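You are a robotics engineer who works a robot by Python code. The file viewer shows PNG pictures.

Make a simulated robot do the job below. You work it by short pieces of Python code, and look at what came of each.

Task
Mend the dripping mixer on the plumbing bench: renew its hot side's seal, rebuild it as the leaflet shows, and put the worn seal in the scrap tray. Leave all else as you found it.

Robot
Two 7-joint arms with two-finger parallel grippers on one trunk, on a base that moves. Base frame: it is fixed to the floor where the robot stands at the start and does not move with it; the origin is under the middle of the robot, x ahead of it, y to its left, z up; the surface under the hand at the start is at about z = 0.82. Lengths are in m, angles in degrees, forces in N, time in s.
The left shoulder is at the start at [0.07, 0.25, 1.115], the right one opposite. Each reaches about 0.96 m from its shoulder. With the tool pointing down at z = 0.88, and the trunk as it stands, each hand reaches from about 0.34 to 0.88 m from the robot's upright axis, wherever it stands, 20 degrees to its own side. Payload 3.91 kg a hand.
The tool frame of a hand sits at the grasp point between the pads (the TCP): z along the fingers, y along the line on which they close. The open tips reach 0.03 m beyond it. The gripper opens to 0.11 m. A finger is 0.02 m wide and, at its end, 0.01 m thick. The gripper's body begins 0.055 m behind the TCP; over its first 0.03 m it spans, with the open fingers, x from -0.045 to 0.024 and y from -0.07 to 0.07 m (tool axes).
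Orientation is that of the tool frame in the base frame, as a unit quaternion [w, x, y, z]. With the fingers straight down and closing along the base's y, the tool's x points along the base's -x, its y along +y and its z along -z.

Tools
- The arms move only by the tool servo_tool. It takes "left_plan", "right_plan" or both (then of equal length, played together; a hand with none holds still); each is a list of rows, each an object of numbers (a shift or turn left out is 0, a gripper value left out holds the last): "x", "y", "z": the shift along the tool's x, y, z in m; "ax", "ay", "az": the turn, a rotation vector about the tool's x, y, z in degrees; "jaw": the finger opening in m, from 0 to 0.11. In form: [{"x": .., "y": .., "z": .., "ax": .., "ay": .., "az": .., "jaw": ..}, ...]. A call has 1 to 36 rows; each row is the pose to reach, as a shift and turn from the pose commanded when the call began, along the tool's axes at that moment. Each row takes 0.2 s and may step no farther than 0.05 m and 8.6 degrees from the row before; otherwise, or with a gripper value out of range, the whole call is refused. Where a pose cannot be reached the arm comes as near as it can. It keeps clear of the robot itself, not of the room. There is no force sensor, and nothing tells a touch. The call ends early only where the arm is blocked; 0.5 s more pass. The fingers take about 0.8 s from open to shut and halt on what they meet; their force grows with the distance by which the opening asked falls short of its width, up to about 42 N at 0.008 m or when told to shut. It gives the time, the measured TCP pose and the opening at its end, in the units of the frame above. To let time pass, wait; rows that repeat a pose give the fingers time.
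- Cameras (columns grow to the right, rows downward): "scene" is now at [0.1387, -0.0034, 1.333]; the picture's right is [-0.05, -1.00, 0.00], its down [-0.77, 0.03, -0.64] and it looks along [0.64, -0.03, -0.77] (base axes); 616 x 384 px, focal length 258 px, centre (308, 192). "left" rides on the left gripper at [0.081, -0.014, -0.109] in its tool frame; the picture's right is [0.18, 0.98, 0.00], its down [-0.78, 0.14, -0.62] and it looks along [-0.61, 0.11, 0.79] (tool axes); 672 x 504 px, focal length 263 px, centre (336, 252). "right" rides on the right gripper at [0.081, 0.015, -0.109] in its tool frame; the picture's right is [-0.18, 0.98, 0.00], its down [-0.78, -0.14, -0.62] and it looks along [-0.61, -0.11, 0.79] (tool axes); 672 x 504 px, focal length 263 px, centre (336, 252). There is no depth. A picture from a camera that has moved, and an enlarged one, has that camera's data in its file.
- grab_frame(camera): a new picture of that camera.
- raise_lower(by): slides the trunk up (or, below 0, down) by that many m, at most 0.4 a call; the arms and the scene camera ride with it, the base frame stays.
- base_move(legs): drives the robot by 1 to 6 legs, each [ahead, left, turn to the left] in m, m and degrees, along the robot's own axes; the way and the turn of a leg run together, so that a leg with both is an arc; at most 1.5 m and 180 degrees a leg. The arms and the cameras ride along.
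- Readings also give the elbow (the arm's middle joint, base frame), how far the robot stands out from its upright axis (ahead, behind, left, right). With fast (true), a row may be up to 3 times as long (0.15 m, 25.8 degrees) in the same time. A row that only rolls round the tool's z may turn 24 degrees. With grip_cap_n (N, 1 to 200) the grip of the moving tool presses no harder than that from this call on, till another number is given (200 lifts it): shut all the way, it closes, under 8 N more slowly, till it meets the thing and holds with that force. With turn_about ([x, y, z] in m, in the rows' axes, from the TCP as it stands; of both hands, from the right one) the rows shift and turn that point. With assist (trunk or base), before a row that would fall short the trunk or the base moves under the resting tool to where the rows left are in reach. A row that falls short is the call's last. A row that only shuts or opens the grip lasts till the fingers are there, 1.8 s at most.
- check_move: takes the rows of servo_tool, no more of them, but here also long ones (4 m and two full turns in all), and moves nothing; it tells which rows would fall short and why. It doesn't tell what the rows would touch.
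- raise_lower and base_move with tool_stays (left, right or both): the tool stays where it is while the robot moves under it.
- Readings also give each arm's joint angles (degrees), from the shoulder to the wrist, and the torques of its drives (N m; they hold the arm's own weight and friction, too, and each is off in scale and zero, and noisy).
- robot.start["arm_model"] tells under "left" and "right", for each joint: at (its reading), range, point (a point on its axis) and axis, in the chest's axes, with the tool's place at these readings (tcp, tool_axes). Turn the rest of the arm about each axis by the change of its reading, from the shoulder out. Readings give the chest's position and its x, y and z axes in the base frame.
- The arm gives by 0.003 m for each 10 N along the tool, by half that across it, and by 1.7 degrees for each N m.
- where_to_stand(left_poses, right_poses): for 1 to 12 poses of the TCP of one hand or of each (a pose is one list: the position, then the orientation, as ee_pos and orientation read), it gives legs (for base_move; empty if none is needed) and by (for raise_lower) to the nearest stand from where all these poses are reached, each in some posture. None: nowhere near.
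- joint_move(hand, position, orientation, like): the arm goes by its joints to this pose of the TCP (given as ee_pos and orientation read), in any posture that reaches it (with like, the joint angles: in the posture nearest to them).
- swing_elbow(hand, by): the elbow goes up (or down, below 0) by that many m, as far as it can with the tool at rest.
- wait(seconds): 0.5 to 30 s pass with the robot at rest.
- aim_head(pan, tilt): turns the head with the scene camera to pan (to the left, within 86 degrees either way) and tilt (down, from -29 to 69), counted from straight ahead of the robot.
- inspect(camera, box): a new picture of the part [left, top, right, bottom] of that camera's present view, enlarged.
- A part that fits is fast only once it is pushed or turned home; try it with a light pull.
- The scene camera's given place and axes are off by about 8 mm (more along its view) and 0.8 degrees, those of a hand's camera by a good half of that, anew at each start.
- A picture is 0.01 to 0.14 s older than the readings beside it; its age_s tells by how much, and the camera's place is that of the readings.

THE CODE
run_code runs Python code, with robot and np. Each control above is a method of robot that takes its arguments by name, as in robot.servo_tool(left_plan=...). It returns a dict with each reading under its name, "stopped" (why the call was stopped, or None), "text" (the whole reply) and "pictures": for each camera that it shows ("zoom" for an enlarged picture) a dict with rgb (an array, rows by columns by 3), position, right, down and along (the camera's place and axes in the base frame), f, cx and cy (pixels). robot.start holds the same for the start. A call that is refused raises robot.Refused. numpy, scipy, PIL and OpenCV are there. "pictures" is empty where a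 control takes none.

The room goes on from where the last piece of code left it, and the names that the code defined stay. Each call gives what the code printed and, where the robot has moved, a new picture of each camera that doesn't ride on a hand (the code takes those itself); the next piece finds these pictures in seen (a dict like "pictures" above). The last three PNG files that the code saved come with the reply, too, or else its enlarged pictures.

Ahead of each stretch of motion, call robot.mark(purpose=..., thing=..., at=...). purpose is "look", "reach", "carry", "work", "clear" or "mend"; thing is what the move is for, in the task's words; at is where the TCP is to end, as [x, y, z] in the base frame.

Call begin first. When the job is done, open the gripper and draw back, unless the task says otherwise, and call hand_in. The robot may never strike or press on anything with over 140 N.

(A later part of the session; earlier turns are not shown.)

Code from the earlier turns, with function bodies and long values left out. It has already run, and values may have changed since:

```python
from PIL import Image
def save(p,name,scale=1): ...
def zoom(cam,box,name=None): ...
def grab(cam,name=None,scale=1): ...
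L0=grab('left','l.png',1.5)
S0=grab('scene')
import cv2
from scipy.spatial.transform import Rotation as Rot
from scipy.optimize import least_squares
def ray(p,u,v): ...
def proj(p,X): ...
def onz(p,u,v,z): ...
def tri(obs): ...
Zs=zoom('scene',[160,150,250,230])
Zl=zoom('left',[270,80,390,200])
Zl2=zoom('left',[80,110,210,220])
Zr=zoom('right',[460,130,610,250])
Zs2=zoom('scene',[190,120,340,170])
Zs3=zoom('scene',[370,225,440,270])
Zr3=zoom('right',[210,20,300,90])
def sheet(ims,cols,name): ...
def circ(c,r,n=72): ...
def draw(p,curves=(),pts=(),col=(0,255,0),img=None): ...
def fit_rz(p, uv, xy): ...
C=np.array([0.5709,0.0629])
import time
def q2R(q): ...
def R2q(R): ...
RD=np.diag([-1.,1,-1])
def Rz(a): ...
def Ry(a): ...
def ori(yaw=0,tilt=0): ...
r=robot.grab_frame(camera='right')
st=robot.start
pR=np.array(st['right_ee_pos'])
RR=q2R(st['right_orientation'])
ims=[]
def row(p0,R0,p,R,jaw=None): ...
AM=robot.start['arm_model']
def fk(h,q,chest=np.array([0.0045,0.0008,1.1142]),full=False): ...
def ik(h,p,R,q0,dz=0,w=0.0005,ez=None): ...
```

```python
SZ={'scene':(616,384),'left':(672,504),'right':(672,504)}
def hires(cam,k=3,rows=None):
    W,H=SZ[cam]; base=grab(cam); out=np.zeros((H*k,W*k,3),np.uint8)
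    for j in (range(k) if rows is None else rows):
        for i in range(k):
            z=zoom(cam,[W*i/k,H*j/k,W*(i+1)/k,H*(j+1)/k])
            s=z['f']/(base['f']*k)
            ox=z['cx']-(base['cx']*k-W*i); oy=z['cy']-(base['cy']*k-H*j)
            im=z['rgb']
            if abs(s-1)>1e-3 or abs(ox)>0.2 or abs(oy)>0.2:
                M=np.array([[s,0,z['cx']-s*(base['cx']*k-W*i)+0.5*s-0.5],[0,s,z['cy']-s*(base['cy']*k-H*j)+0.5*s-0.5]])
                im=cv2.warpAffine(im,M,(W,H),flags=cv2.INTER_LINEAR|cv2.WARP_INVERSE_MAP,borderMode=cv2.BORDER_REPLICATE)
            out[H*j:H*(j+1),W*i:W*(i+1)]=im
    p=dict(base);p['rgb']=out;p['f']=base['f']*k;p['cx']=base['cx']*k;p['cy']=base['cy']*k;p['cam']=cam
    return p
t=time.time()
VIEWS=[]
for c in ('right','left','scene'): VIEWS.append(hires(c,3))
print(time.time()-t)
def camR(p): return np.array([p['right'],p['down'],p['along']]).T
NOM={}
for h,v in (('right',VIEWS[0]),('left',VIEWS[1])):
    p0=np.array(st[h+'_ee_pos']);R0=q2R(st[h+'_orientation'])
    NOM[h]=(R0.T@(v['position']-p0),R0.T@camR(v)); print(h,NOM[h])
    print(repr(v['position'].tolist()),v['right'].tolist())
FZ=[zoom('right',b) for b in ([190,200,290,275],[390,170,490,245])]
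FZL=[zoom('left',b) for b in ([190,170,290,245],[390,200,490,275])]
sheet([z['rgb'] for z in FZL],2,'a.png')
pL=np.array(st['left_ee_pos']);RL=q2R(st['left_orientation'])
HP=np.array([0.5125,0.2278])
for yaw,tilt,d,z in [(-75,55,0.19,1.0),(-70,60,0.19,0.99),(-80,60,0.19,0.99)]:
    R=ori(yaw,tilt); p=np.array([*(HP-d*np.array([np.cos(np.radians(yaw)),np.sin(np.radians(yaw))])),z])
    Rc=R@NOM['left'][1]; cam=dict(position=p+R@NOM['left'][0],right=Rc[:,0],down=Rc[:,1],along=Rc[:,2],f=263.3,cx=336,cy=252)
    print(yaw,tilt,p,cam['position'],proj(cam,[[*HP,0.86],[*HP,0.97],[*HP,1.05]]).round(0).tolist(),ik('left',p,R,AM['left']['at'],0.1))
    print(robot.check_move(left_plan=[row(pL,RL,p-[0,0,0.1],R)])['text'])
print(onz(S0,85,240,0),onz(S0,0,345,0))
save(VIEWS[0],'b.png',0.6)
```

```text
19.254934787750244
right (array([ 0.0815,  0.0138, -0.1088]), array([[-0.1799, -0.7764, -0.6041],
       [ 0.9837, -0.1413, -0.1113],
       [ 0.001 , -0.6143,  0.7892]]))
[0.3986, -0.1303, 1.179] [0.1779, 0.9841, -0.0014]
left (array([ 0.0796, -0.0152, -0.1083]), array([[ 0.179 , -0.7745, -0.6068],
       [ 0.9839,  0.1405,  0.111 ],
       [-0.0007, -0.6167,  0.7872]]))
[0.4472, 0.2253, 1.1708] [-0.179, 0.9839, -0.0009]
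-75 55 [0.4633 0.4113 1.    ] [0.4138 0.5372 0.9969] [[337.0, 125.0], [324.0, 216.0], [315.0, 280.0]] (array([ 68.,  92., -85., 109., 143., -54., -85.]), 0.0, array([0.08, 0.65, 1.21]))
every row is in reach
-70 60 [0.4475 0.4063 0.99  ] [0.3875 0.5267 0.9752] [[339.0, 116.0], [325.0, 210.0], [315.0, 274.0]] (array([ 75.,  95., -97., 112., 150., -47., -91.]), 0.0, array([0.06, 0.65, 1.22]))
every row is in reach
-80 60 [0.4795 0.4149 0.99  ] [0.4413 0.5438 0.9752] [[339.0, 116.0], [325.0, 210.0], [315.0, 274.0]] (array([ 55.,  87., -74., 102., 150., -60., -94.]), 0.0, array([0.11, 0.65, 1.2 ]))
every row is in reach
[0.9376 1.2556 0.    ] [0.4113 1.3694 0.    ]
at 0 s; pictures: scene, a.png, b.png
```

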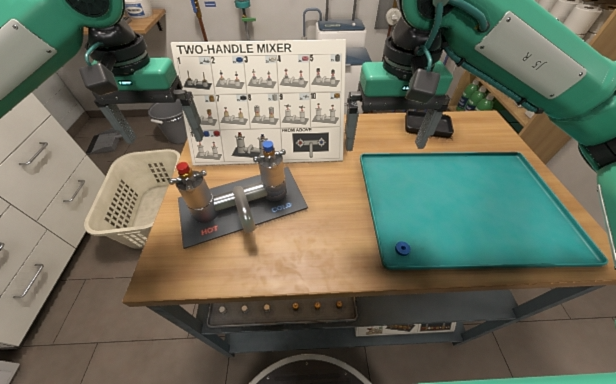

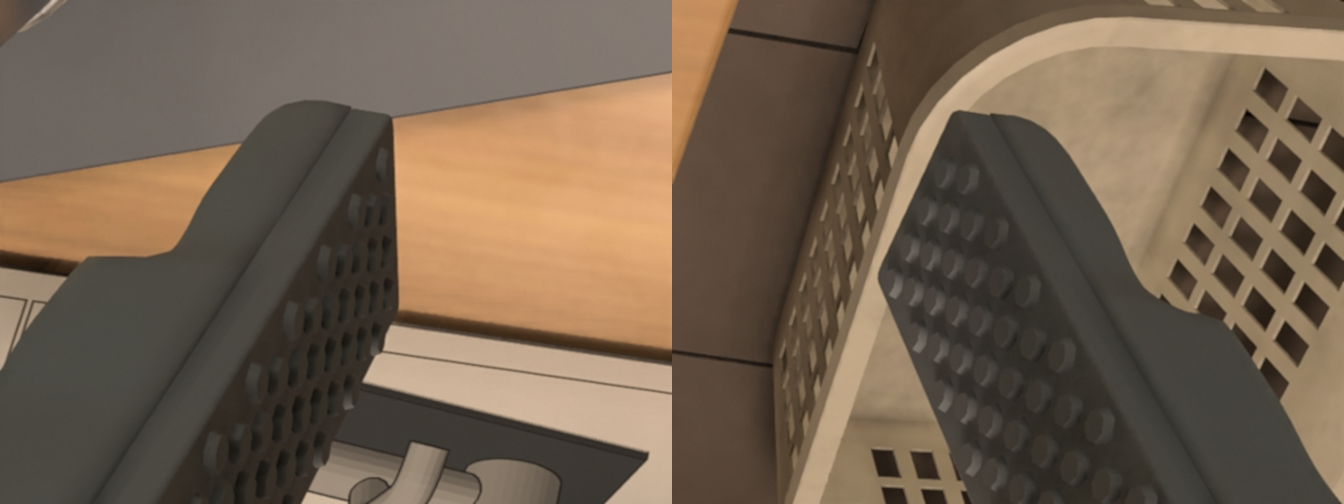

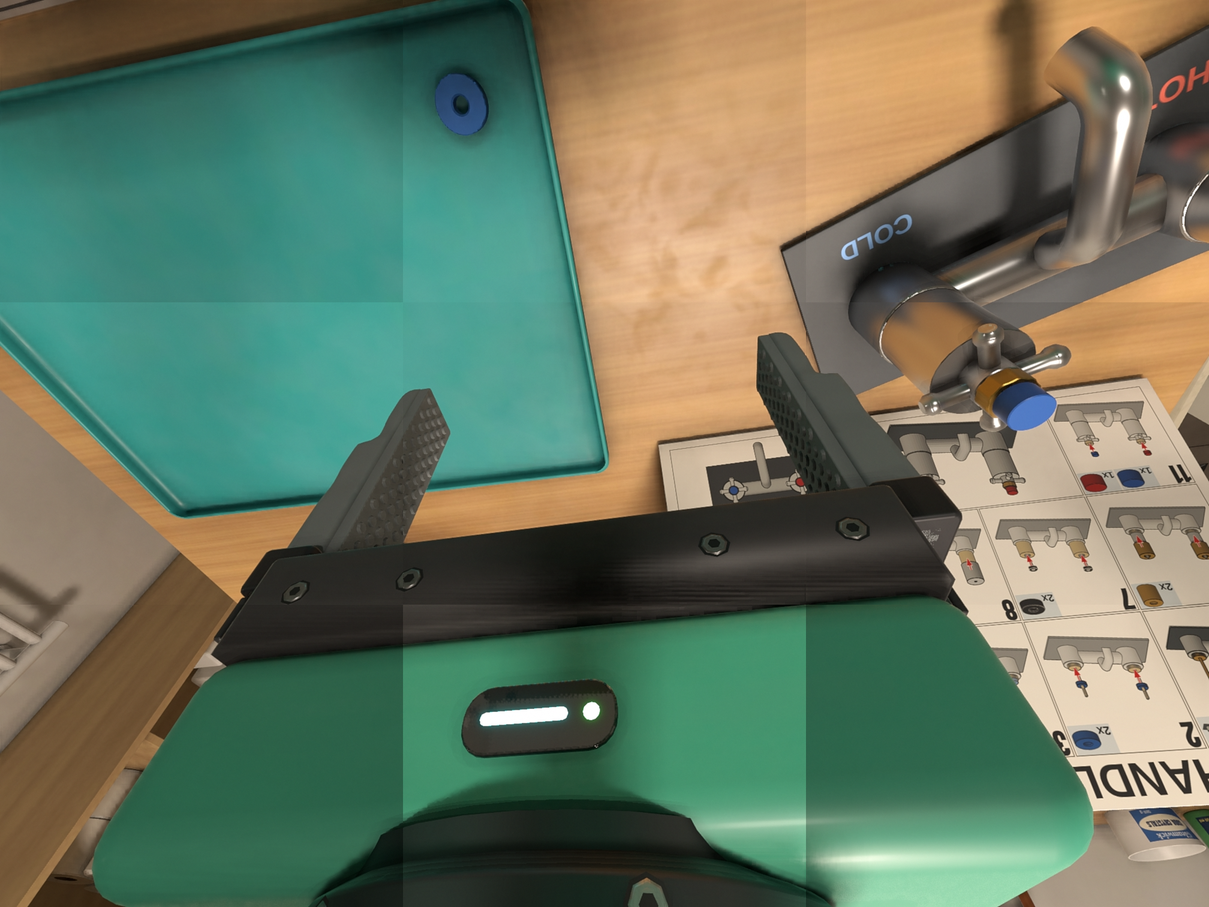

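```python
from scipy.spatial.transform import Slerp
from scipy.interpolate import PchipInterpolator
CMD={'left':[pL.copy(),RL.copy()],'right':[pR.copy(),RR.copy()]}
JAW={'left':0.11,'right':0.11}
LOG=[]
def yawtilt(R):
    M=R@RD.T; a=Rot.from_matrix(M).as_euler('ZYX',degrees=True); return np.array([a[0],-a[1],a[2]])
def report(r,h='right'):
    p=np.array(r[h+'_ee_pos']);R=q2R(r[h+'_orientation'])
    print(f"t={r['clock']} stopped={r['stopped']} pos={p} err_mm={((p-CMD[h][0])*1000).round(1)} ypr={yawtilt(R).round(2)} rot_err={np.degrees(Rot.from_matrix(R@CMD[h][1].T).as_rotvec()).round(2)} jaw={r[h+'_grip_width']}\n   q={r[h+'_joint angles']} tau={r[h+'_joint torques']} chest_z={r['chest position'][2]}")
def play(right=None,left=None,quiet=False,**kw):
    # right/left: lists of (p,R,jaw) in the base frame
    global LAST
    plans={}
    for h,pl in (('right',right),('left',left)):
        if pl is not None: plans[h+'_plan']=[row(CMD[h][0],CMD[h][1],*w) for w in pl]
    r=robot.servo_tool(**plans,**kw); LAST=r; LOG.append({k:v for k,v in r.items() if k!='pictures'})
    for h,pl in (('right',right),('left',left)):
        if pl is not None:
            CMD[h]=[np.array(pl[-1][0],float),pl[-1][1].copy()]
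            js=[w[2] for w in pl if w[2] is not None]
            if js: JAW[h]=js[-1]
            if not quiet or r['stopped']: report(r,h)
    if r['stopped'] or 'short' in r['text']: print('TEXT:',r['text'][:600])
    return r
def check(right=None,left=None):
    plans={}
    for h,pl in (('right',right),('left',left)):
        if pl is not None: plans[h+'_plan']=[row(CMD[h][0],CMD[h][1],*w) for w in pl]
    return robot.check_move(**plans)['text']
def line(p0,R0,p1,R1,n,j0=None,j1=None,ease=True):
    s=Slerp([0,1],Rot.from_matrix([R0,R1])); out=[]
    for i in range(1,n+1):
        t=i/n
        if ease: t=0.5*t+0.5*(3*t*t-2*t**3)
        out.append((np.array(p0)+(np.array(p1)-p0)*t,s(t).as_matrix(),None if j1 is None else j0+(j1-j0)*t))
    return out
robot.mark(purpose='reach',thing="hot side's red cap",at=[0.5125,0.228,1.04])
r=robot.raise_lower(by=0.1,tool_stays='both'); print(r['text'])
for h in CMD: report(r,h)
```

```text
clock: 2.2
left_ee_pos: [0.5265, 0.2401, 1.0618]
left_orientation: [-0.001, 0.0, 1.0, -0.001]
left_grip_width: 0.1099
left_joint angles: [74.1, 49.4, -64.2, 114.0, 85.8, -106.5, 61.6]
left_joint torques: [23.41, 1.75, 10.1, 0.81, 0.19, -0.07, -0.23]
left_elbow: [0.3362, 0.5406, 1.1481]
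right_ee_pos: [0.4801, -0.1444, 1.0697]
right_orientation: [-0.001, -0.001, 1.0, 0.0]
right_grip_width: 0.1098
right_joint angles: [76.3, 38.7, -66.5, 119.8, -92.2, 108.0, -101.5]
right_joint torques: [20.45, -0.01, 10.87, 0.48, 0.18, 0.37, 0.37]
right_elbow: [0.3869, -0.4835, 1.1453]
trunk travel left (down, up): [-0.65, 0.29]
robot x, y, heading: [0.0011, 0.001, -0.0]
stands out: [0.58, 0.29, 0.623, 0.565]
chest position: [0.0045, 0.0, 1.2165]
chest axes: [[1.0, 0.0, -0.0037], [0.0, 1.0, -0.0003], [0.0037, 0.0003, 1.0]]
head pan, tilt: [-2.6, 50.2]
t=2.2 stopped=None pos=[0.5265 0.2401 1.0618] err_mm=[-0.1 -0.2 -0.5] ypr=[-0.   -0.11 -0.11] rot_err=[0. 0. 0.] jaw=0.1099
   q=[74.1, 49.4, -64.2, 114.0, 85.8, -106.5, 61.6] tau=[23.41, 1.75, 10.1, 0.81, 0.19, -0.07, -0.23] chest_z=1.2165
t=2.2 stopped=None pos=[ 0.4801 -0.1444  1.0697] err_mm=[ 0.2 -0.5 -0.3] ypr=[ 0.11 -0.11  0.  ] rot_err=[0. 0. 0.] jaw=0.1098
   q=[76.3, 38.7, -66.5, 119.8, -92.2, 108.0, -101.5] tau=[20.45, -0.01, 10.87, 0.48, 0.18, 0.37, 0.37] chest_z=1.2165
at 2 s; pictures: scene
```

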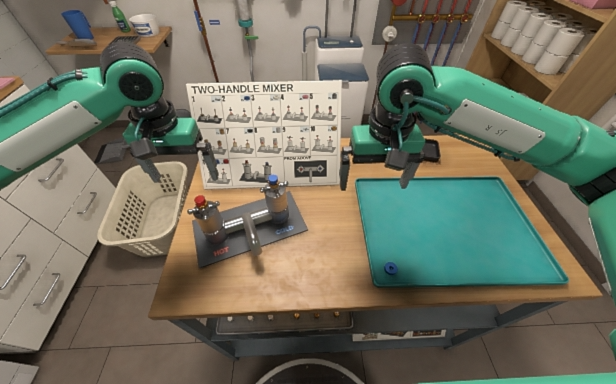

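```python
r0=r
VIEWS.append(hires('scene',3))
n=16
pl=np.array([0.4633,0.4113,1.0]); Rl=ori(-75,55)
Lp=line(CMD['left'][0],CMD['left'][1],pl,Rl,14)
Lp=[(np.array([w[0][0],w[0][1],CMD['left'][0][2]+(pl[2]-CMD['left'][0][2])*((i+1)/14)**2]),w[1],None) for i,w in enumerate(Lp)]
Lp+= [Lp[-1]]*(n-14)
Rp=[(CMD['right'][0],CMD['right'][1],0.11)]*2+line(CMD['right'][0],CMD['right'][1],np.array([0.5125,0.228,1.04]),ori(0),n-2,0.11,0.05)
print(check(Rp,Lp))
```

```text
every row is in reach
at 2 s; pictures: scene, 095_zoom.png, 096_zoom.png, 097_zoom.png
```

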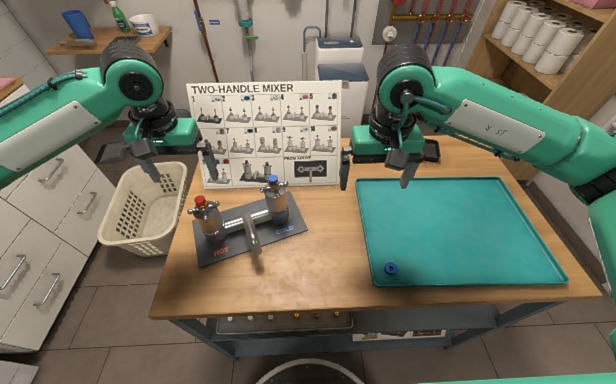

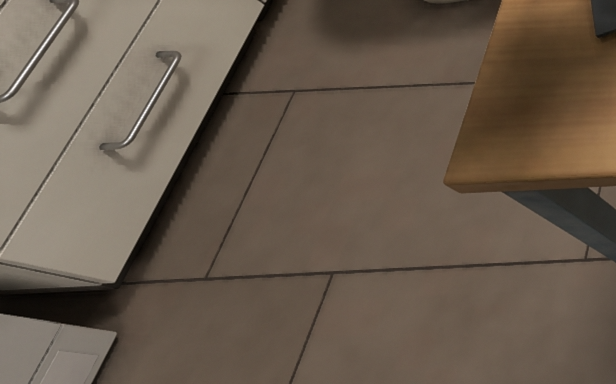

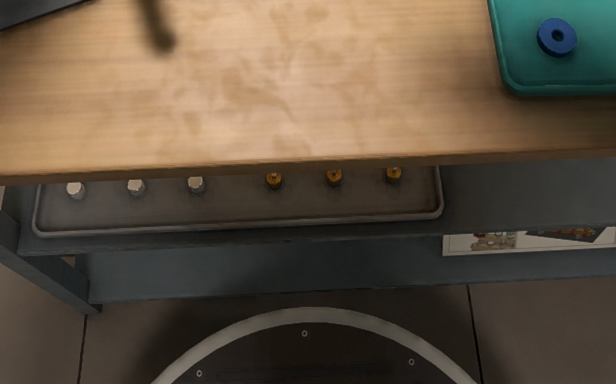

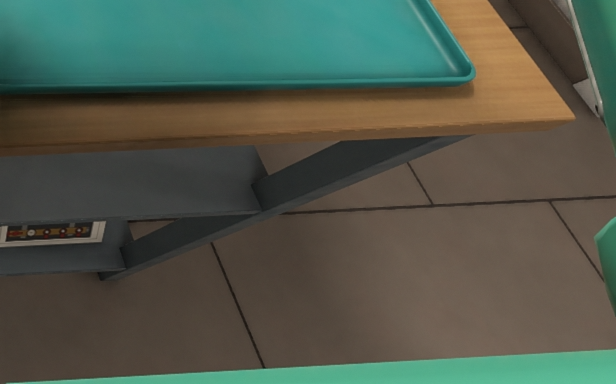

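```python
r=play(Rp,Lp)
VIEWS.append(hires('right',3,rows=[0,1])); VIEWS.append(hires('left',3,rows=[0,1]))
save(VIEWS[-2],'a.png',0.6); save(VIEWS[-1],'b.png',0.6)
for h,v in (('right',VIEWS[-2]),('left',VIEWS[-1])):
    p0=np.array(r[h+'_ee_pos']);R0=q2R(r[h+'_orientation']); print(h,R0.T@(v['position']-p0),(R0.T@camR(v)).T.ravel())
```

```text
t=6.8 stopped=None pos=[0.5118 0.2278 1.0425] err_mm=[-0.7 -0.2  2.5] ypr=[ 0.11 -0.11 -0.11] rot_err=[-0.11  0.11  0.11] jaw=0.0502
   q=[87.4, -13.3, -83.7, 71.8, -94.6, 95.7, -95.3] tau=[22.58, -2.3, 11.26, 0.79, 0.08, 0.29, 0.3] chest_z=1.2134
t=6.8 stopped=None pos=[0.4628 0.4113 1.0016] err_mm=[-0.5  0.   1.6] ypr=[-75.05  54.84  -0.07] rot_err=[ 0.14  0.08 -0.1 ] jaw=0.1099
   q=[48.8, 92.5, -65.7, 109.7, 143.8, -53.7, -85.2] tau=[11.21, 13.19, 10.34, 0.84, 0.63, -0.01, -0.25] chest_z=1.2134
right [ 0.0818  0.0141 -0.1081] [-0.1807  0.9835  0.0004 -0.7745 -0.142  -0.6165 -0.6062 -0.1117  0.7874]
left [ 0.0797 -0.0145 -0.1087] [ 0.1764  0.9843  0.0011 -0.7747  0.1396 -0.6167 -0.6072  0.108   0.7872]
at 7 s; pictures: scene, a.png, b.png
```

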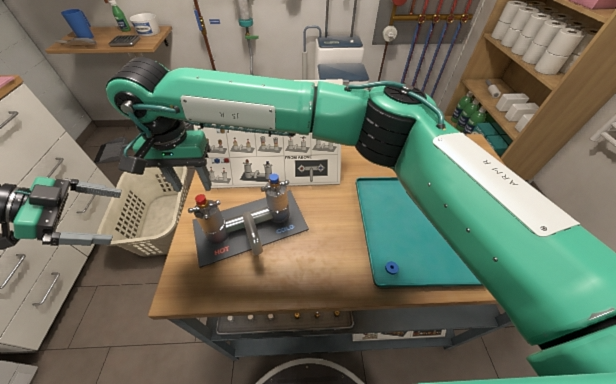

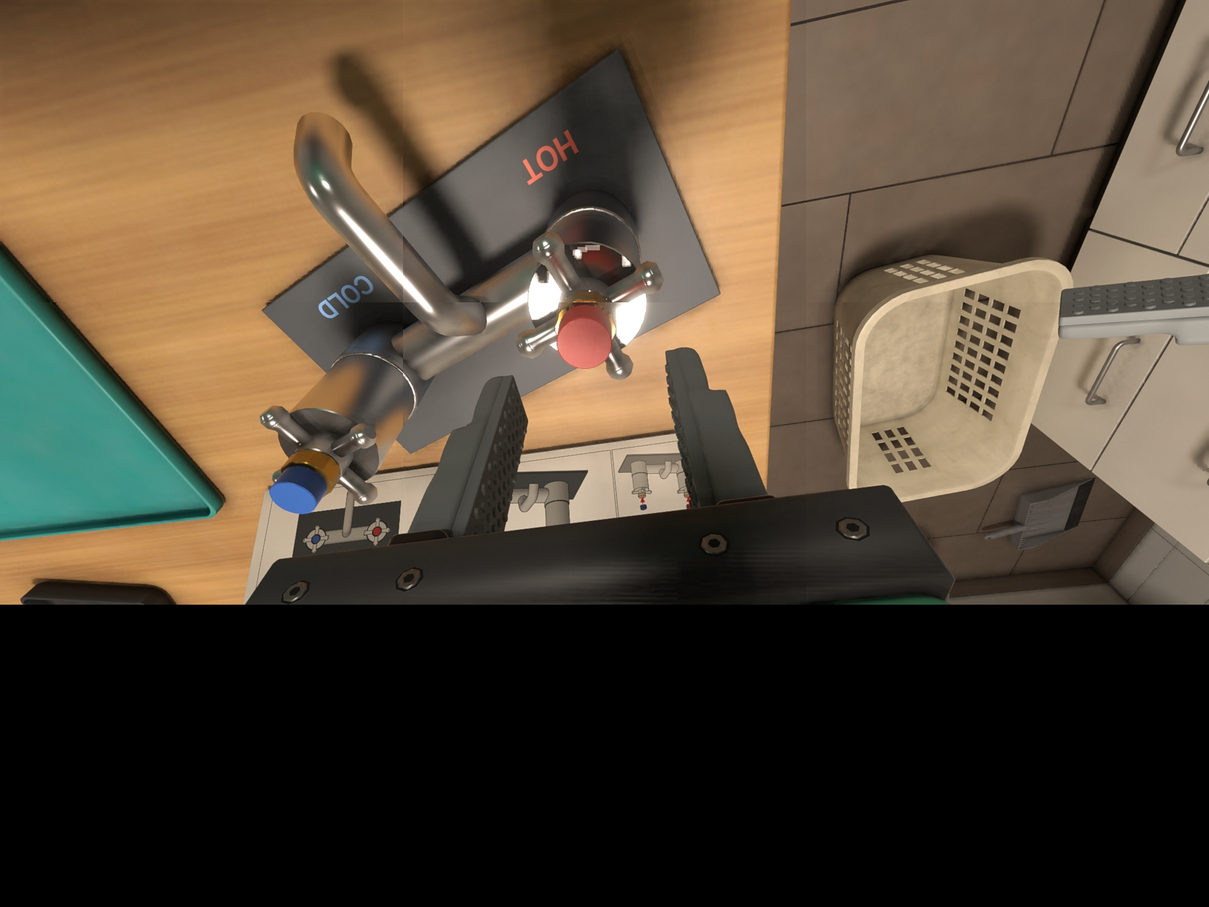

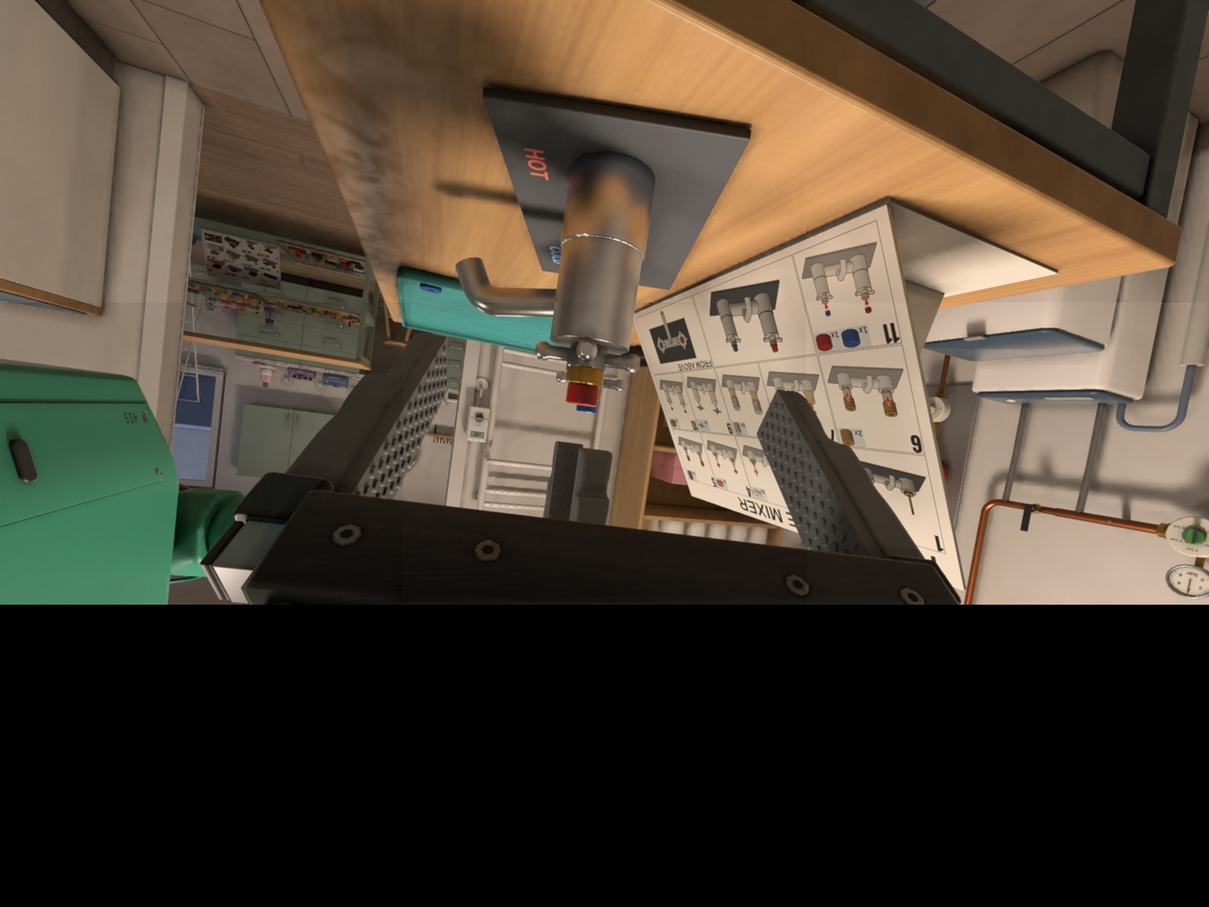

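```python
VIEWS.append(hires('scene',3))
# rectify planes (bench, leaflet) and match by correlation
lc=[tri([(VIEWS[2],192*3,166*3),(VIEWS[5],888/0.6,204/0.6),(VIEWS[1],536*2,351*2)])]
print(lc)
def rect(p,O,ex,ey,W,H,res):
    gx,gy=np.meshgrid(np.arange(W),np.arange(H))
    X=O+gx[...,None]*res*ex+gy[...,None]*res*ey
    q=proj(p,X.reshape(-1,3)).reshape(H,W,2).astype(np.float32)
    return cv2.remap(p['rgb'],q[...,0]-0.5,q[...,1]-0.5,cv2.INTER_LINEAR)
sift=cv2.SIFT_create(nfeatures=12000,contrastThreshold=0.015)
KP=[]
for v in VIEWS:
    g=cv2.cvtColor(v['rgb'],cv2.COLOR_RGB2GRAY); k,d=sift.detectAndCompute(g,None)
    KP.append((np.array([a.pt for a in k])+0.25,d))
bf=cv2.BFMatcher(); M=[]
for i in range(len(VIEWS)):
    for j in range(i+1,len(VIEWS)):
        if VIEWS[i]['cam']=='scene' and VIEWS[j]['cam']=='scene' and (i,j)!=(2,3): continue
        if 6 in (i,j): continue
        ms=[m for m,n2 in bf.knnMatch(KP[i][1],KP[j][1],k=2) if m.distance<0.8*n2.distance]
        ok=[]
        for m in ms:
            a=KP[i][0][m.queryIdx];b=KP[j][0][m.trainIdx]
            X,e=tri([(VIEWS[i],*a),(VIEWS[j],*b)])
            if e.max()<0.008 and 0.3<X[0]<0.9 and -0.7<X[1]<0.35 and 0.79<X[2]<1.1: ok.append((i,j,a,b,X))
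        print(i,j,len(ms),len(ok)); M+=ok
P=np.array([m[4] for m in M]); print(len(P))
import matplotlib; matplotlib.use('Agg'); import matplotlib.pyplot as plt
f,ax=plt.subplots(1,2,figsize=(12,5)); ax[0].scatter(P[:,0],P[:,2],s=3,c=[m[0]*7+m[1] for m in M]);ax[1].scatter(P[:,1],P[:,0],s=3,c=[m[0]*7+m[1] for m in M]);f.savefig('a.png')
```

```text
[(array([0.6734, 0.2997, 0.8227]), array([0.0031, 0.0034, 0.0011]))]
0 1 321 73
0 2 374 144
0 3 321 105
0 4 310 67
0 5 327 66
1 2 489 108
1 3 492 89
1 4 722 224
1 5 434 110
2 3 1476 563
2 4 591 55
2 5 480 56
3 4 578 51
3 5 443 41
4 5 227 32
1784
Traceback (most recent call last):
  File "code13", line 29, in <module>
    import matplotlib; matplotlib.use('Agg'); import matplotlib.pyplot as plt
    ^^^^^^^^^^^^^^^^^
ModuleNotFoundError: No module named 'matplotlib'
at 7 s; pictures: 123_zoom.png, 124_zoom.png, 125_zoom.png
```

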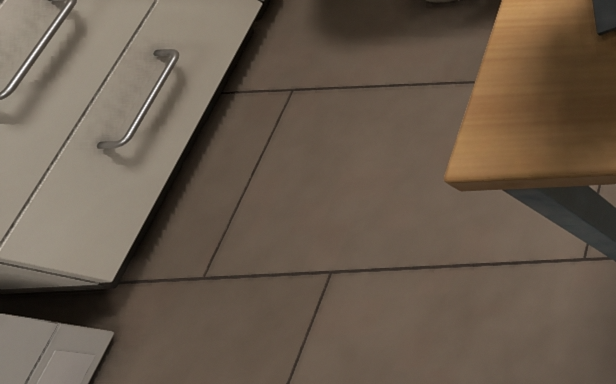

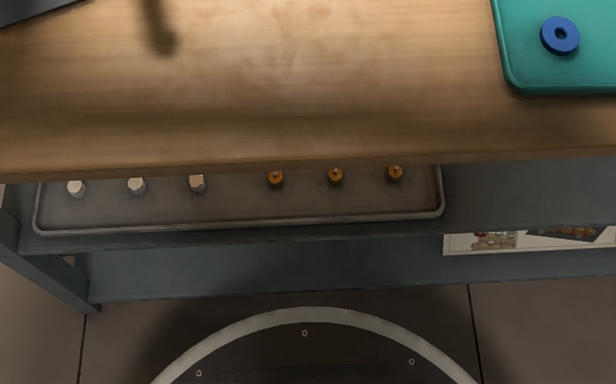

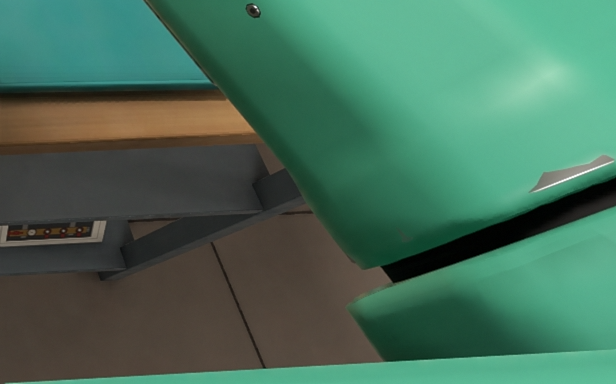

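```python
FZ2=[zoom('right',b) for b in ([235,180,347,264],[320,160,432,244])]
ZL1=zoom('left',[268,185,380,269]); ZR1=zoom('right',[270,125,382,209])
sheet([z['rgb'] for z in FZ2+[ZL1,ZR1]],2,'a.png')
```

```text
at 7 s; pictures: a.png
```

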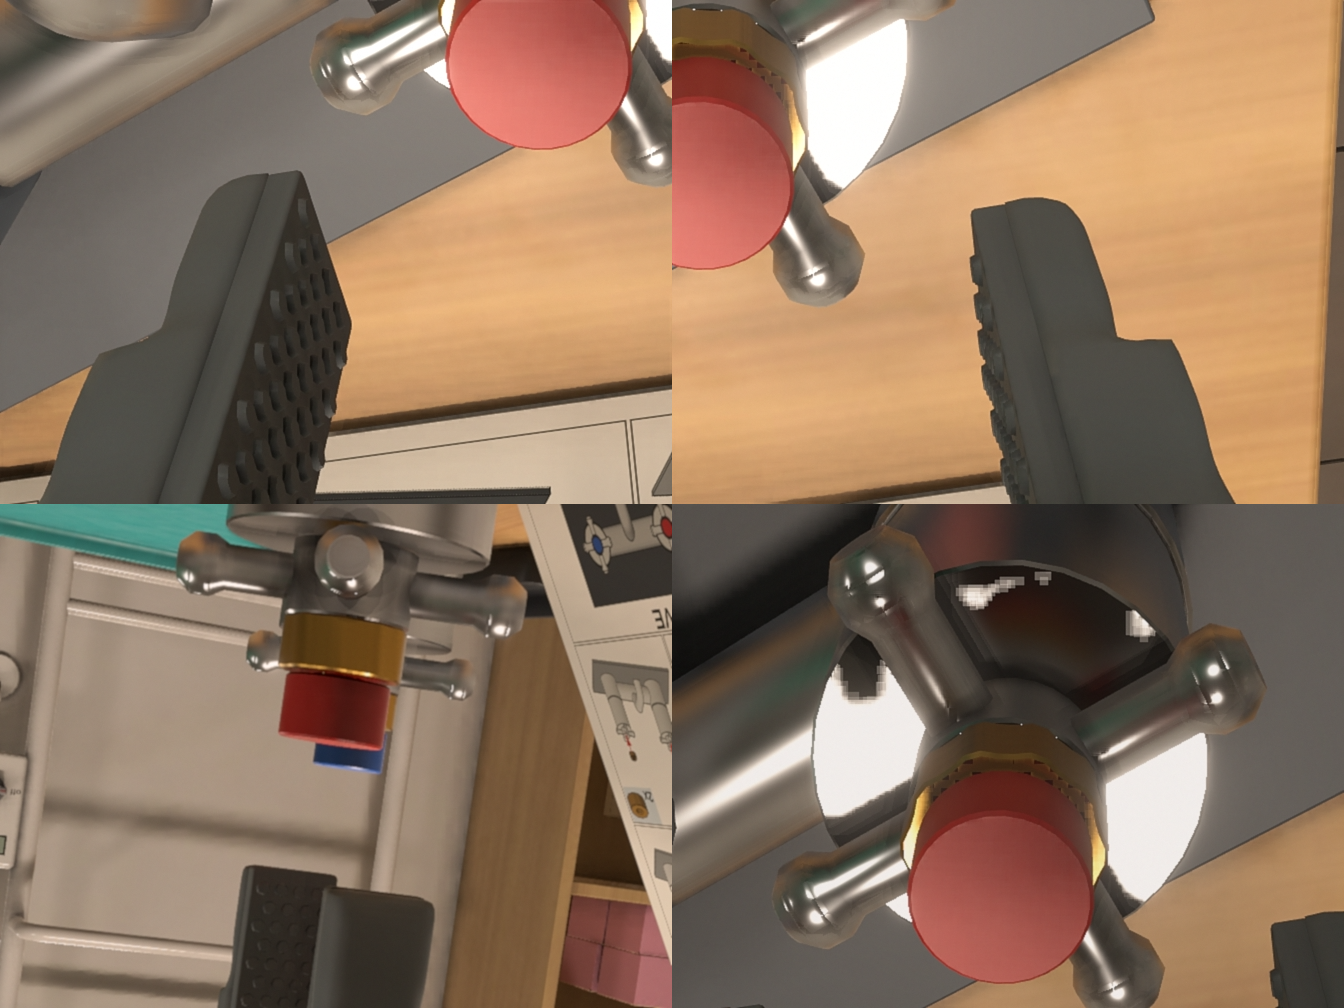

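```python
NOM['right']=(np.array([0.08165,0.01395,-0.10845]),Rot.from_matrix([NOM['right'][1],q2R(r['right_orientation']).T@camR(VIEWS[4])]).mean().as_matrix())
NOM['left']=(np.array([0.07965,-0.01485,-0.1085]),Rot.from_matrix([NOM['left'][1],q2R(r['left_orientation']).T@camR(VIEWS[5])]).mean().as_matrix())
CI={'right':0,'left':1,'scene':2}
def rv(v): return Rot.from_rotvec(v).as_matrix()
def nrm(p,uv):
    uv=np.atleast_2d(uv); return np.stack([(uv[:,0]-p['cx'])/p['f'],(uv[:,1]-p['cy'])/p['f'],np.ones(len(uv))],1)
I=np.array([m[0] for m in M]);J=np.array([m[1] for m in M])
A=np.array([nrm(VIEWS[m[0]],m[2])[0] for m in M]);B=np.array([nrm(VIEWS[m[1]],m[3])[0] for m in M])
# leaflet plane
sel=(P[:,0]>0.67)&(P[:,1]>-0.13)&(P[:,2]>0.83)
Q=P[sel]; c=np.polyfit(Q[:,2],Q[:,0],1)
for _ in range(5):
    e=Q[:,0]-np.polyval(c,Q[:,2]); k=np.abs(e)<max(2*np.median(np.abs(e)),0.004); c=np.polyfit(Q[k,2],Q[k,0],1)
print('leaflet x(z)',c,np.polyval(c,[0.82,1.0]))
onleaf=sel&(np.abs(P[:,0]-np.polyval(c,P[:,2]))<0.03)
fing=[('right',FZ[0],(330,106),1,-1,.1098),('right',FZ[0],(406,272),-1,-1,.1098),('right',FZ[1],(211,113),1,1,.1098),('right',FZ[1],(205,303),-1,1,.1098),
('right',FZ2[0],(301,171),1,-1,.0502),('right',FZ2[0],(352,323),-1,-1,.0502),('right',FZ2[1],(300,210),1,1,.0502),
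('left',FZL[0],(392,116),1,-1,.1099),('left',FZL[0],(399,305),-1,-1,.1099),('left',FZL[1],(286,111),1,1,.1099),('left',FZL[1],(206,276),-1,1,.1099)]
man=[[(4,ZR1,(328,394)),(5,ZL1,(330,237)),(1,Zl,(315,320)),(2,Zs,(200,78))],[(2,Zs2,(321,188)),(1,Zl2,(189,378)),(0,Zr,(498,416)),(5,ZL1,(347,264))]]
NV=6
def poses(x):
    out=[]
    for i in range(NV):
        v=VIEWS[i];c=x[6*CI[v['cam']]:][:6];nz=x[18+6*i:][:6]
        R0=camR(v)@rv(nz[3:]);p0=v['position']+nz[:3]
        out.append((p0+R0@c[:3],R0@rv(c[3:]),p0,R0))
    return out
def pr(Xc): return Xc[...,:2]/Xc[...,2:3]
def resid(x,parts=False):
    ps=poses(x);O=np.array([p[0] for p in ps]);Rs=np.array([p[1] for p in ps])
    da=np.einsum('nij,nj->ni',Rs[I],A);db=np.einsum('nij,nj->ni',Rs[J],B)
    da/=np.linalg.norm(da,axis=1)[:,None];db/=np.linalg.norm(db,axis=1)[:,None]
    nn=np.cross(da,db);nn/=np.linalg.norm(nn,axis=1)[:,None]
    r1=np.einsum('ni,ni->n',O[J]-O[I],nn)/0.0006
    g=x[18+6*NV:]; pn=np.array([1,g[0],g[1]]);pd=g[2]
    Xa=O[I]+da*((pd-O[I]@pn)/(da@pn))[:,None];Xb=O[J]+db*((pd-O[J]@pn)/(db@pn))[:,None]
    dist=np.linalg.norm(Xa-O[I],axis=1)[:,None]
    r2=np.cross(Xa-Xb,db)[onleaf].ravel()/0.0012
    a,e,zt=g[3:6]; r3=[]
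    for h,z,uv,sx,sy,jw in fing:
        c=x[6*CI[h]:][:6];t=NOM[h][0]+NOM[h][1]@c[:3];R=NOM[h][1]@rv(c[3:])
        r3+=list((pr(R.T@(np.array([sx*a,sy*(jw/2+e),zt])-t))-nrm(z,uv)[0,:2])*1600/1.0)
    Rt=ps[4][3]@NOM['right'][1].T;pt=ps[4][2]-Rt@NOM['right'][0]
    for uv,sx in (((244,362),1),((336,371),-1)):
        X=pt+Rt@np.array([sx*a,-(0.0251+e),zt]); r3+=list((pr(ps[5][1].T@(X-ps[5][0]))-nrm(ZL1,uv)[0,:2])*1600/0.7)
    for k,obs in enumerate(man):
        X=g[6+3*k:9+3*k]
        for i,z,uv in obs: r3+=list((pr(ps[i][1].T@(X-ps[i][0]))-nrm(z,uv)[0,:2])*z['f']/1.0)
    r4=list(x[:18]/np.tile([.005]*3+[.01]*3,3))+list(x[18:18+6*NV]/np.tile([.0003]*3+[.001]*3,NV))+[(a-0.0097)/0.0005,(e-0.0005)/0.0005,(zt-0.03)/0.0005]
    rob=lambda r:np.sign(r)*np.sqrt(np.log1p(r*r))*0.5
    if parts: return r1,r2,np.array(r3),np.array(r4)
    return np.concatenate([rob(r1),rob(r2),r3,r4])
x0=np.concatenate([np.zeros(18+6*NV),[0,-c[0],c[1],0.0097,0.0005,0.03,0.5125,0.2278,0.973,0.571,0.063,0.973]])
s=least_squares(resid,x0,x_scale=0.001); X0=s.x
r1,r2,r3,r4=resid(X0,True)
print('mount',X0[:18].reshape(3,6)*[1e3,1e3,1e3,57.3,57.3,57.3]);print('noise',X0[18:18+6*NV].reshape(-1,6)*[1e3,1e3,1e3,57.3,57.3,57.3]);print(X0[18+6*NV:])
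print(np.median(np.abs(r1))*0.6,np.median(np.abs(r2))*1.2,r3.round(1))
Image.new('RGB',(8,8)).save('a.png')
```

```text
leaflet x(z) [0.4911 0.2796] [0.6823 0.7707]
mount [[ 3.8523  1.5376 -4.4742 -0.4769  0.4278 -0.2654]
 [-2.2818 -0.7742 -4.411  -0.4899 -0.1298  0.1839]
 [-5.2185 -2.5729  6.672   0.195  -0.0265 -0.0427]]
noise [[ 0.2841  0.0514  0.2117 -0.0414 -0.0166  0.0232]
 [-0.2027 -0.3756  0.2885 -0.0151 -0.0291  0.0439]
 [ 0.0201  0.0506 -0.014  -0.0009  0.0036  0.0003]
 [ 0.0032 -0.0328  0.0014  0.0029 -0.0038 -0.0007]
 [-0.1193  0.4542 -0.1617  0.0556  0.0658  0.0008]
 [ 0.0146 -0.1478 -0.3258  0.0627 -0.0097  0.0109]]
[ 0.0012 -0.5776  0.1988  0.0097  0.0009  0.03    0.5084  0.2251  0.9828
  0.5656  0.0651  0.9828]
0.2306355972319533 0.13000519240528574 [-0.7 -0.5  0.4 -0.5 -0.2 -1.   0.2  0.7 -0.7 -0.8 -0.4  1.1  0.1 -1.
  0.6 -1.3  0.   2.4 -1.2 -1.   0.9  0.3  8.4 -0.4 -5.2  1.8  1.2  2.2
 -3.6 -2.5 -0.9 -0.3 -1.4 -0.5 -0.4  0.9 -0.   0.5  0.2  1.  -1.4 -1.3]
at 7 s; pictures: a.png
```

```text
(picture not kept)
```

```python
ZL2=zoom('left',[290,225,360,277.5])
def resid2(x):
    r=resid(x); return r
import inspect as _i
# correct the pad corner seen from the left (the first pick was the finger's outer edge)
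_old=ZL1
src_pts=(((254,363),1),((336,371),-1))
def resid(x,parts=False):
    ps=poses(x);O=np.array([p[0] for p in ps]);Rs=np.array([p[1] for p in ps])
    da=np.einsum('nij,nj->ni',Rs[I],A);db=np.einsum('nij,nj->ni',Rs[J],B)
    da/=np.linalg.norm(da,axis=1)[:,None];db/=np.linalg.norm(db,axis=1)[:,None]
    nn=np.cross(da,db);nn/=np.linalg.norm(nn,axis=1)[:,None]
    r1=np.einsum('ni,ni->n',O[J]-O[I],nn)/0.0006
    g=x[18+6*NV:]; pn=np.array([1,g[0],g[1]]);pd=g[2]
    Xa=O[I]+da*((pd-O[I]@pn)/(da@pn))[:,None];Xb=O[J]+db*((pd-O[J]@pn)/(db@pn))[:,None]
    r2=np.cross(Xa-Xb,db)[onleaf].ravel()/0.0012
    a,e,zt=g[3:6]; r3=[]
    for h,z,uv,sx,sy,jw in fing:
        c=x[6*CI[h]:][:6];t=NOM[h][0]+NOM[h][1]@c[:3];R=NOM[h][1]@rv(c[3:])
        r3+=list((pr(R.T@(np.array([sx*a,sy*(jw/2+e),zt])-t))-nrm(z,uv)[0,:2])*1600/1.0)
    Rt=ps[4][3]@NOM['right'][1].T;pt=ps[4][2]-Rt@NOM['right'][0]
    for uv,sx in src_pts:
        X=pt+Rt@np.array([sx*a,-(0.0251+e),zt]); r3+=list((pr(ps[5][1].T@(X-ps[5][0]))-nrm(ZL1,uv)[0,:2])*1600/1.0)
    for k,obs in enumerate(man):
        X=g[6+3*k:9+3*k]
        for i,z,uv in obs: r3+=list((pr(ps[i][1].T@(X-ps[i][0]))-nrm(z,uv)[0,:2])*z['f']/1.0)
    r4=list(x[:18]/np.tile([.005]*3+[.01]*3,3))+list(x[18:18+6*NV]/np.tile([.0003]*3+[.001]*3,NV))+[(a-0.0097)/0.0005,(e-0.0005)/0.0005,(zt-0.03)/0.0005]
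    rob=lambda r:np.sign(r)*np.sqrt(np.log1p(r*r))*0.4
    if parts: return r1,r2,np.array(r3),np.array(r4)
    return np.concatenate([rob(r1),rob(r2),r3,r4])
s=least_squares(resid,X0,x_scale=0.001); X0=s.x
r1,r2,r3,r4=resid(X0,True)
print('mount',X0[:18].reshape(3,6)*[1e3,1e3,1e3,57.3,57.3,57.3]);print(X0[18+6*NV:]);print(r3.round(1))
MC={c:X0[6*i:6*i+6] for c,i in CI.items()}
def setpose(p,o,R):
    q=dict(p);q['position']=o;q['right'],q['down'],q['along']=R.T;return q
def corr(p,cam):
    R=camR(p);U,_,Vt=np.linalg.svd(R);R=U@Vt
    return setpose(p,p['position']+R@MC[cam][:3],R@rv(MC[cam][3:]))
PS=poses(X0)
CV=[setpose(VIEWS[i],PS[i][0],PS[i][1]) for i in range(NV)]
LPOSE=(PS[5][0],PS[5][1])
def lz(box):
    return setpose(zoom('left',box),*LPOSE)
HP=X0[18+6*NV+6:][:2].copy(); CP=X0[18+6*NV+9:][:2].copy(); print(HP,CP,np.degrees(np.arctan2(*(CP-HP)[::-1])))
def side(z,zs,ctr=None,rad=0.02):
    # left view turned upright with a height scale on the post axis
    ctr=HP if ctr is None else ctr
    im=np.ascontiguousarray(z['rgb']).copy()
    d=np.array([*(ctr-z['position'][:2]),0]);d/=np.linalg.norm(d);n=np.array([-d[1],d[0],0])
    H,W=im.shape[:2]; im=np.ascontiguousarray(im[::-1,::-1])
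    for h in zs:
        for sg in (-1,1):
            q=np.array([W,H])-proj(z,np.array([[*ctr,h]])+sg*np.outer([rad,rad+0.004],n))-0.5
            cv2.line(im,tuple(q[0].round().astype(int)),tuple(q[1].round().astype(int)),(0,255,0),1)
        cv2.putText(im,'%.3f'%h,tuple((q[1]+[3,4]).astype(int)),0,0.4,(255,255,0),1)
    return im
def sidemap(z,z0,z1,hw=0.045,res=0.0001,ctr=None,grid=True):
    # picture resampled on the upright plane through the post axis, facing the camera
    ctr=HP if ctr is None else ctr
    d=np.array([*(ctr-z['position'][:2]),0]);d/=np.linalg.norm(d);n=np.array([d[1],-d[0],0])
    W=int(round(2*hw/res));H=int(round((z1-z0)/res))
    im=rect(z,np.array([*ctr,z1])-n*hw,n,np.array([0,0,-1.]),W,H,res)
    if grid:
        for h in np.arange(np.ceil(z0*200)/200,z1,0.005):
            y=int(round((z1-h)/res)); cv2.line(im,(0,y),(25,y),(0,255,0),1); cv2.line(im,(W-25,y),(W,y),(0,255,0),1); cv2.putText(im,'%.3f'%h,(28,y+4),0,0.4,(255,255,0),1)
        for y in range(0,H,12): cv2.line(im,(W//2,y),(W//2,y+3),(0,255,0),1)
    return im
za=lz([268,160,380,244]); zb=lz([268,75,400,174])
Image.fromarray(np.hstack([sidemap(za,0.93,1.0,res=0.000125),sidemap(zb,0.82,0.89,res=0.000125)])).save('a.png')
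```

```text
mount [[ 3.8659  2.1156 -4.5165 -0.2938  0.4186 -0.2546]
 [-2.3472 -0.4738 -4.4127 -0.4029 -0.1149  0.2046]
 [-5.3366 -3.2977  6.7065  0.1048 -0.0309 -0.0057]]
[ 0.0021 -0.5787  0.1975  0.0096  0.0009  0.0299  0.5083  0.2251  0.9831
  0.5654  0.0652  0.9829]
[-0.   0.5  0.1 -0.9 -0.4 -0.4  0.2 -0.3 -0.2  0.1 -0.6  0.6  0.2 -0.3
  0.7 -0.4 -0.   1.6 -1.3 -0.3  1.5 -0.5  0.5 -0.9 -0.   1.6  0.7  0.7
 -1.4 -1.2 -1.  -0.  -1.2 -0.7 -0.4  0.9 -0.3  0.1  0.2  0.4 -0.  -0.5]
[0.5083 0.2251] [0.5654 0.0652] -70.36120288150441
at 7 s; pictures: a.png
```

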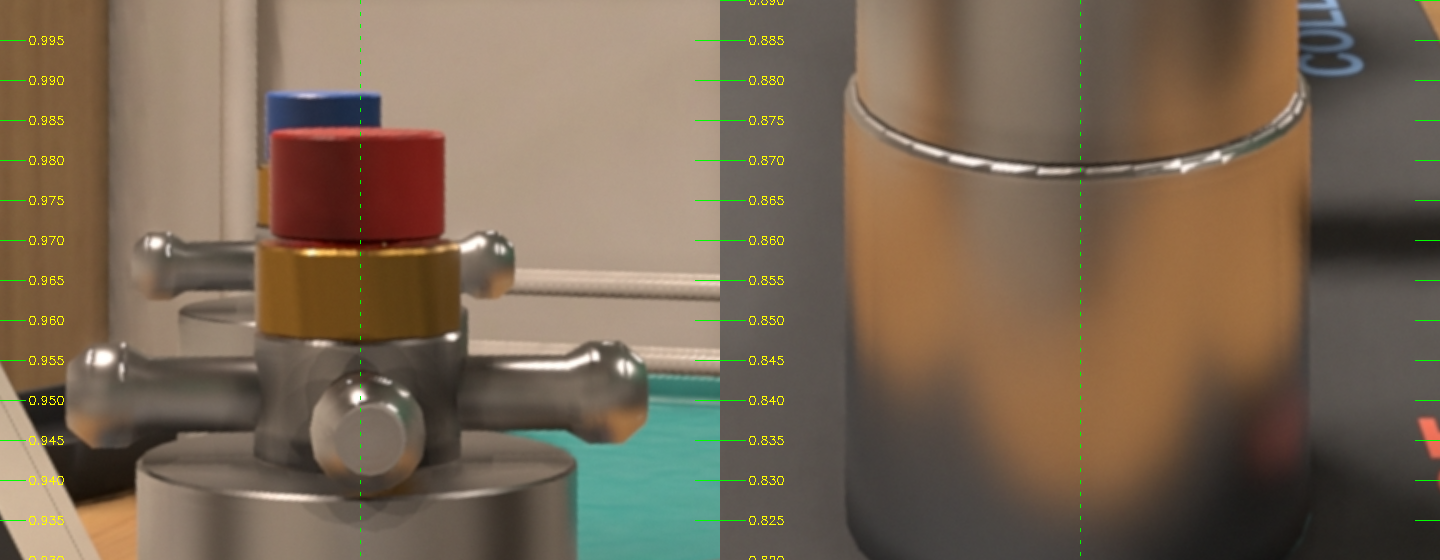

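```python
HP=np.array([0.5085,0.2252])
Zr3c=setpose(Zr3,*PS[0][:2]); Zs3c=setpose(Zs3,*PS[2][:2])
zl=lz([205,135,317,219]); save(zl,'b.png')
print('seal top',tri([(Zs3c,292,192),(Zr3c,342,276)]))
ims=[]
for i in (0,2,3):
    ims.append(rect(CV[i],np.array([0.92,-0.12,0.824]),np.array([0,-1.,0]),np.array([-1.,0,0]),600,620,0.001))
for im in ims:
    for x in np.arange(0.35,0.92,0.05): cv2.putText(im,'%.2f'%x,(0,int((0.92-x)*1000)+3),0,0.35,(255,255,255),1); cv2.line(im,(28,int((0.92-x)*1000)),(36,int((0.92-x)*1000)),(255,255,255),1)
    for y in np.arange(0.15,0.7,0.05): cv2.putText(im,'%.2f'%y,(int((y-0.12)*1000)-12,612),0,0.35,(255,255,255),1); cv2.line(im,(int((y-0.12)*1000),595),(int((y-0.12)*1000),602),(255,255,255),1)
sheet(ims,3,'a.png')
def toolpose(pic,h='right'):
    Rt=camR(pic)@NOM[h][1].T; return pic['position']-Rt@NOM[h][0],Rt
print(toolpose(VIEWS[4])[0],yawtilt(toolpose(VIEWS[4])[1]), toolpose(VIEWS[0])[0],yawtilt(toolpose(VIEWS[0])[1]))
```

```text
seal top (array([ 0.3949, -0.2116,  0.8347]), array([0.0003, 0.0003]))
[0.5118 0.228  1.0422] [ 0.0905 -0.0325 -0.1108] [ 0.4799 -0.1441  1.0703] [ 0.1387 -0.1968 -0.0035]
at 7 s; pictures: b.png, a.png
```

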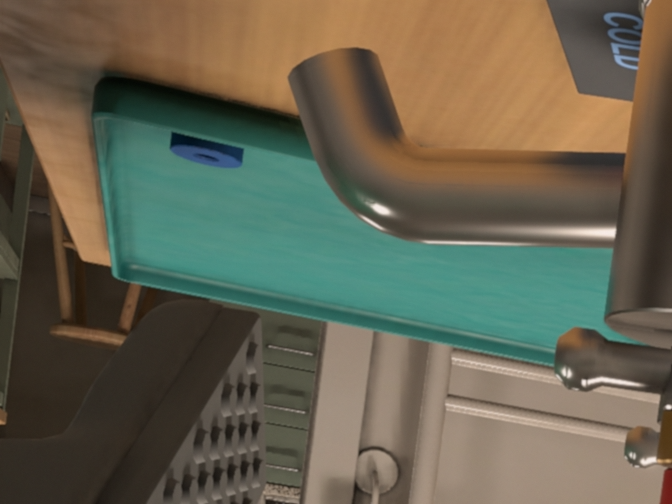

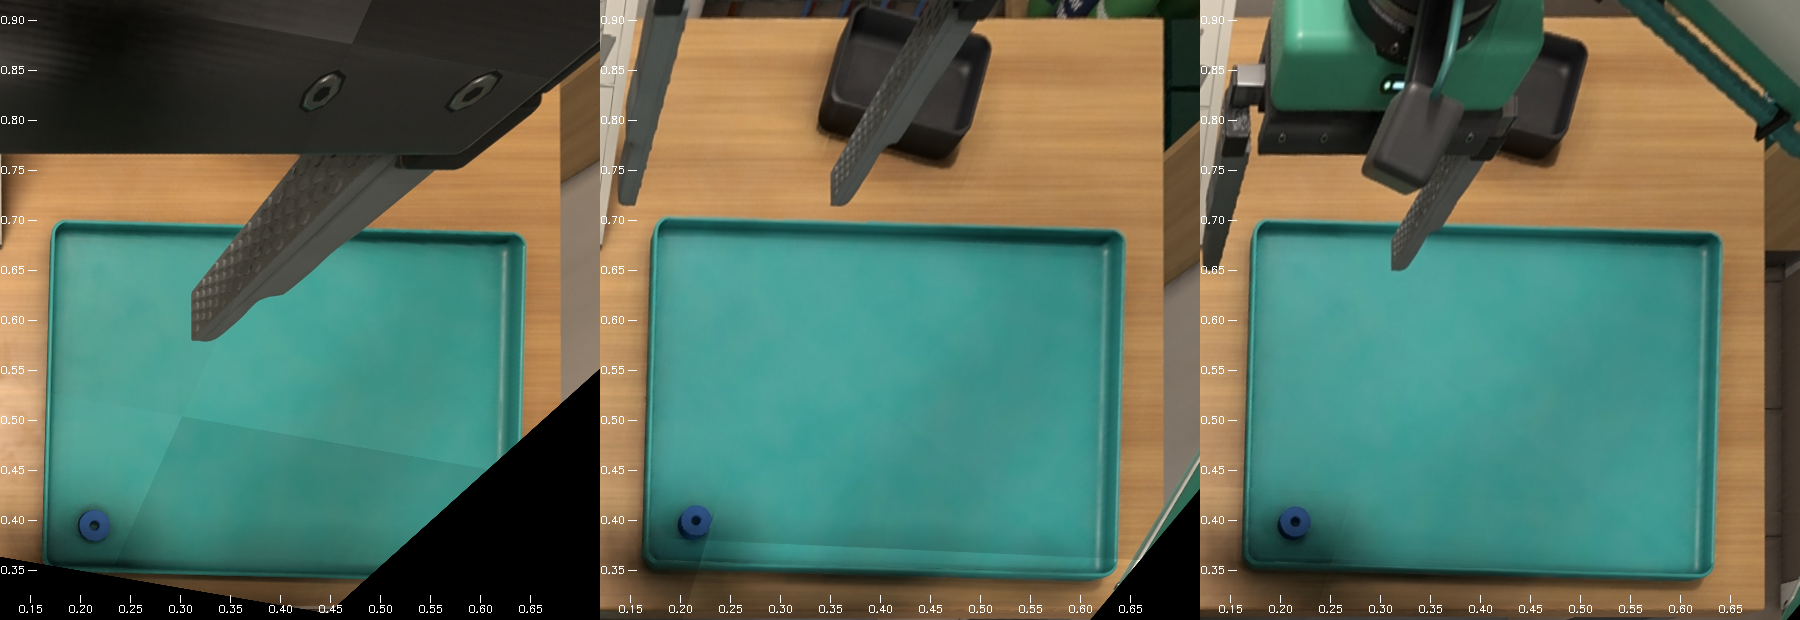

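```python
print(tri([(Zs3c,292,192),(Zr3c,342,276),(zl,207,155)]))
CMD['right']=[np.array([0.5118,0.2279,1.0423]),Rot.from_matrix([toolpose(VIEWS[4])[1],q2R(r['right_orientation'])]).mean().as_matrix()]
def go(p,R=None,n=4,jaw=None,**kw):
    R=CMD['right'][1] if R is None else R
    return play(line(*CMD['right'],np.array(p,float),R,n,JAW['right'],jaw),**kw)
def grip(jaw,**kw): return play([(CMD['right'][0],CMD['right'][1],jaw)],**kw)
def rz_(box): return corr(zoom('right',box),'right')
def handz(c=(0,0,0.025),w=112):
    t=NOM['right'][0]+NOM['right'][1]@MC['right'][:3];R=NOM['right'][1]@rv(MC['right'][3:])
    u,v=pr(R.T@(np.array(c)-t))*263.3+[336,252]
    return rz_([u-w/2,v-w*3/8,u+w/2,v+w*3/8])
def lview(zc,w=112,ctr=None):
    ctr=HP if ctr is None else ctr
    u,v=proj(setpose(dict(f=263.3,cx=336,cy=252),*LPOSE),[*ctr,zc])
    return lz([u-w/2,v-w*3/8,u+w/2,v+w*3/8])
def both(zc,name='a.png',circles=(),c=(0,0,0.025),w=112):
    global ZH,ZS
    ZS=lview(zc); ZH=handz(c,w)
    tp,tR=toolpose(grab('right')); print('cam-derived tool',tp,yawtilt(tR).round(2))
    a=sidemap(ZS,zc-0.0315,zc+0.0315,hw=0.042,res=0.000125)
    b=draw(ZH,[circ(c,r) for c,r in circles])
    Image.fromarray(np.hstack([a[:504,:672],b])).save(name)
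robot.mark(purpose='reach',thing='red cap',at=[*HP,1.002])
r=go([*HP,1.002],ori(0),4,0.036)
both(0.975,circles=[([*HP,0.9835],0.011)])
```

```text
(array([ 0.3951, -0.212 ,  0.8332]), array([0.0006, 0.0004, 0.0003]))
t=8.0 stopped=None pos=[0.5073 0.2251 1.0016] err_mm=[-1.2 -0.1 -0.4] ypr=[-0.11  0.23  0.11] rot_err=[ 0.11 -0.23 -0.11] jaw=0.0362
   q=[84.4, -12.3, -86.6, 73.5, -97.0, 92.5, -94.5] tau=[23.48, -3.05, 11.78, 0.78, 0.18, 0.3, 0.3] chest_z=1.2134
cam-derived tool [0.5085 0.2261 1.002 ] [0.09 0.25 0.2 ]
at 8 s; pictures: scene, a.png
```

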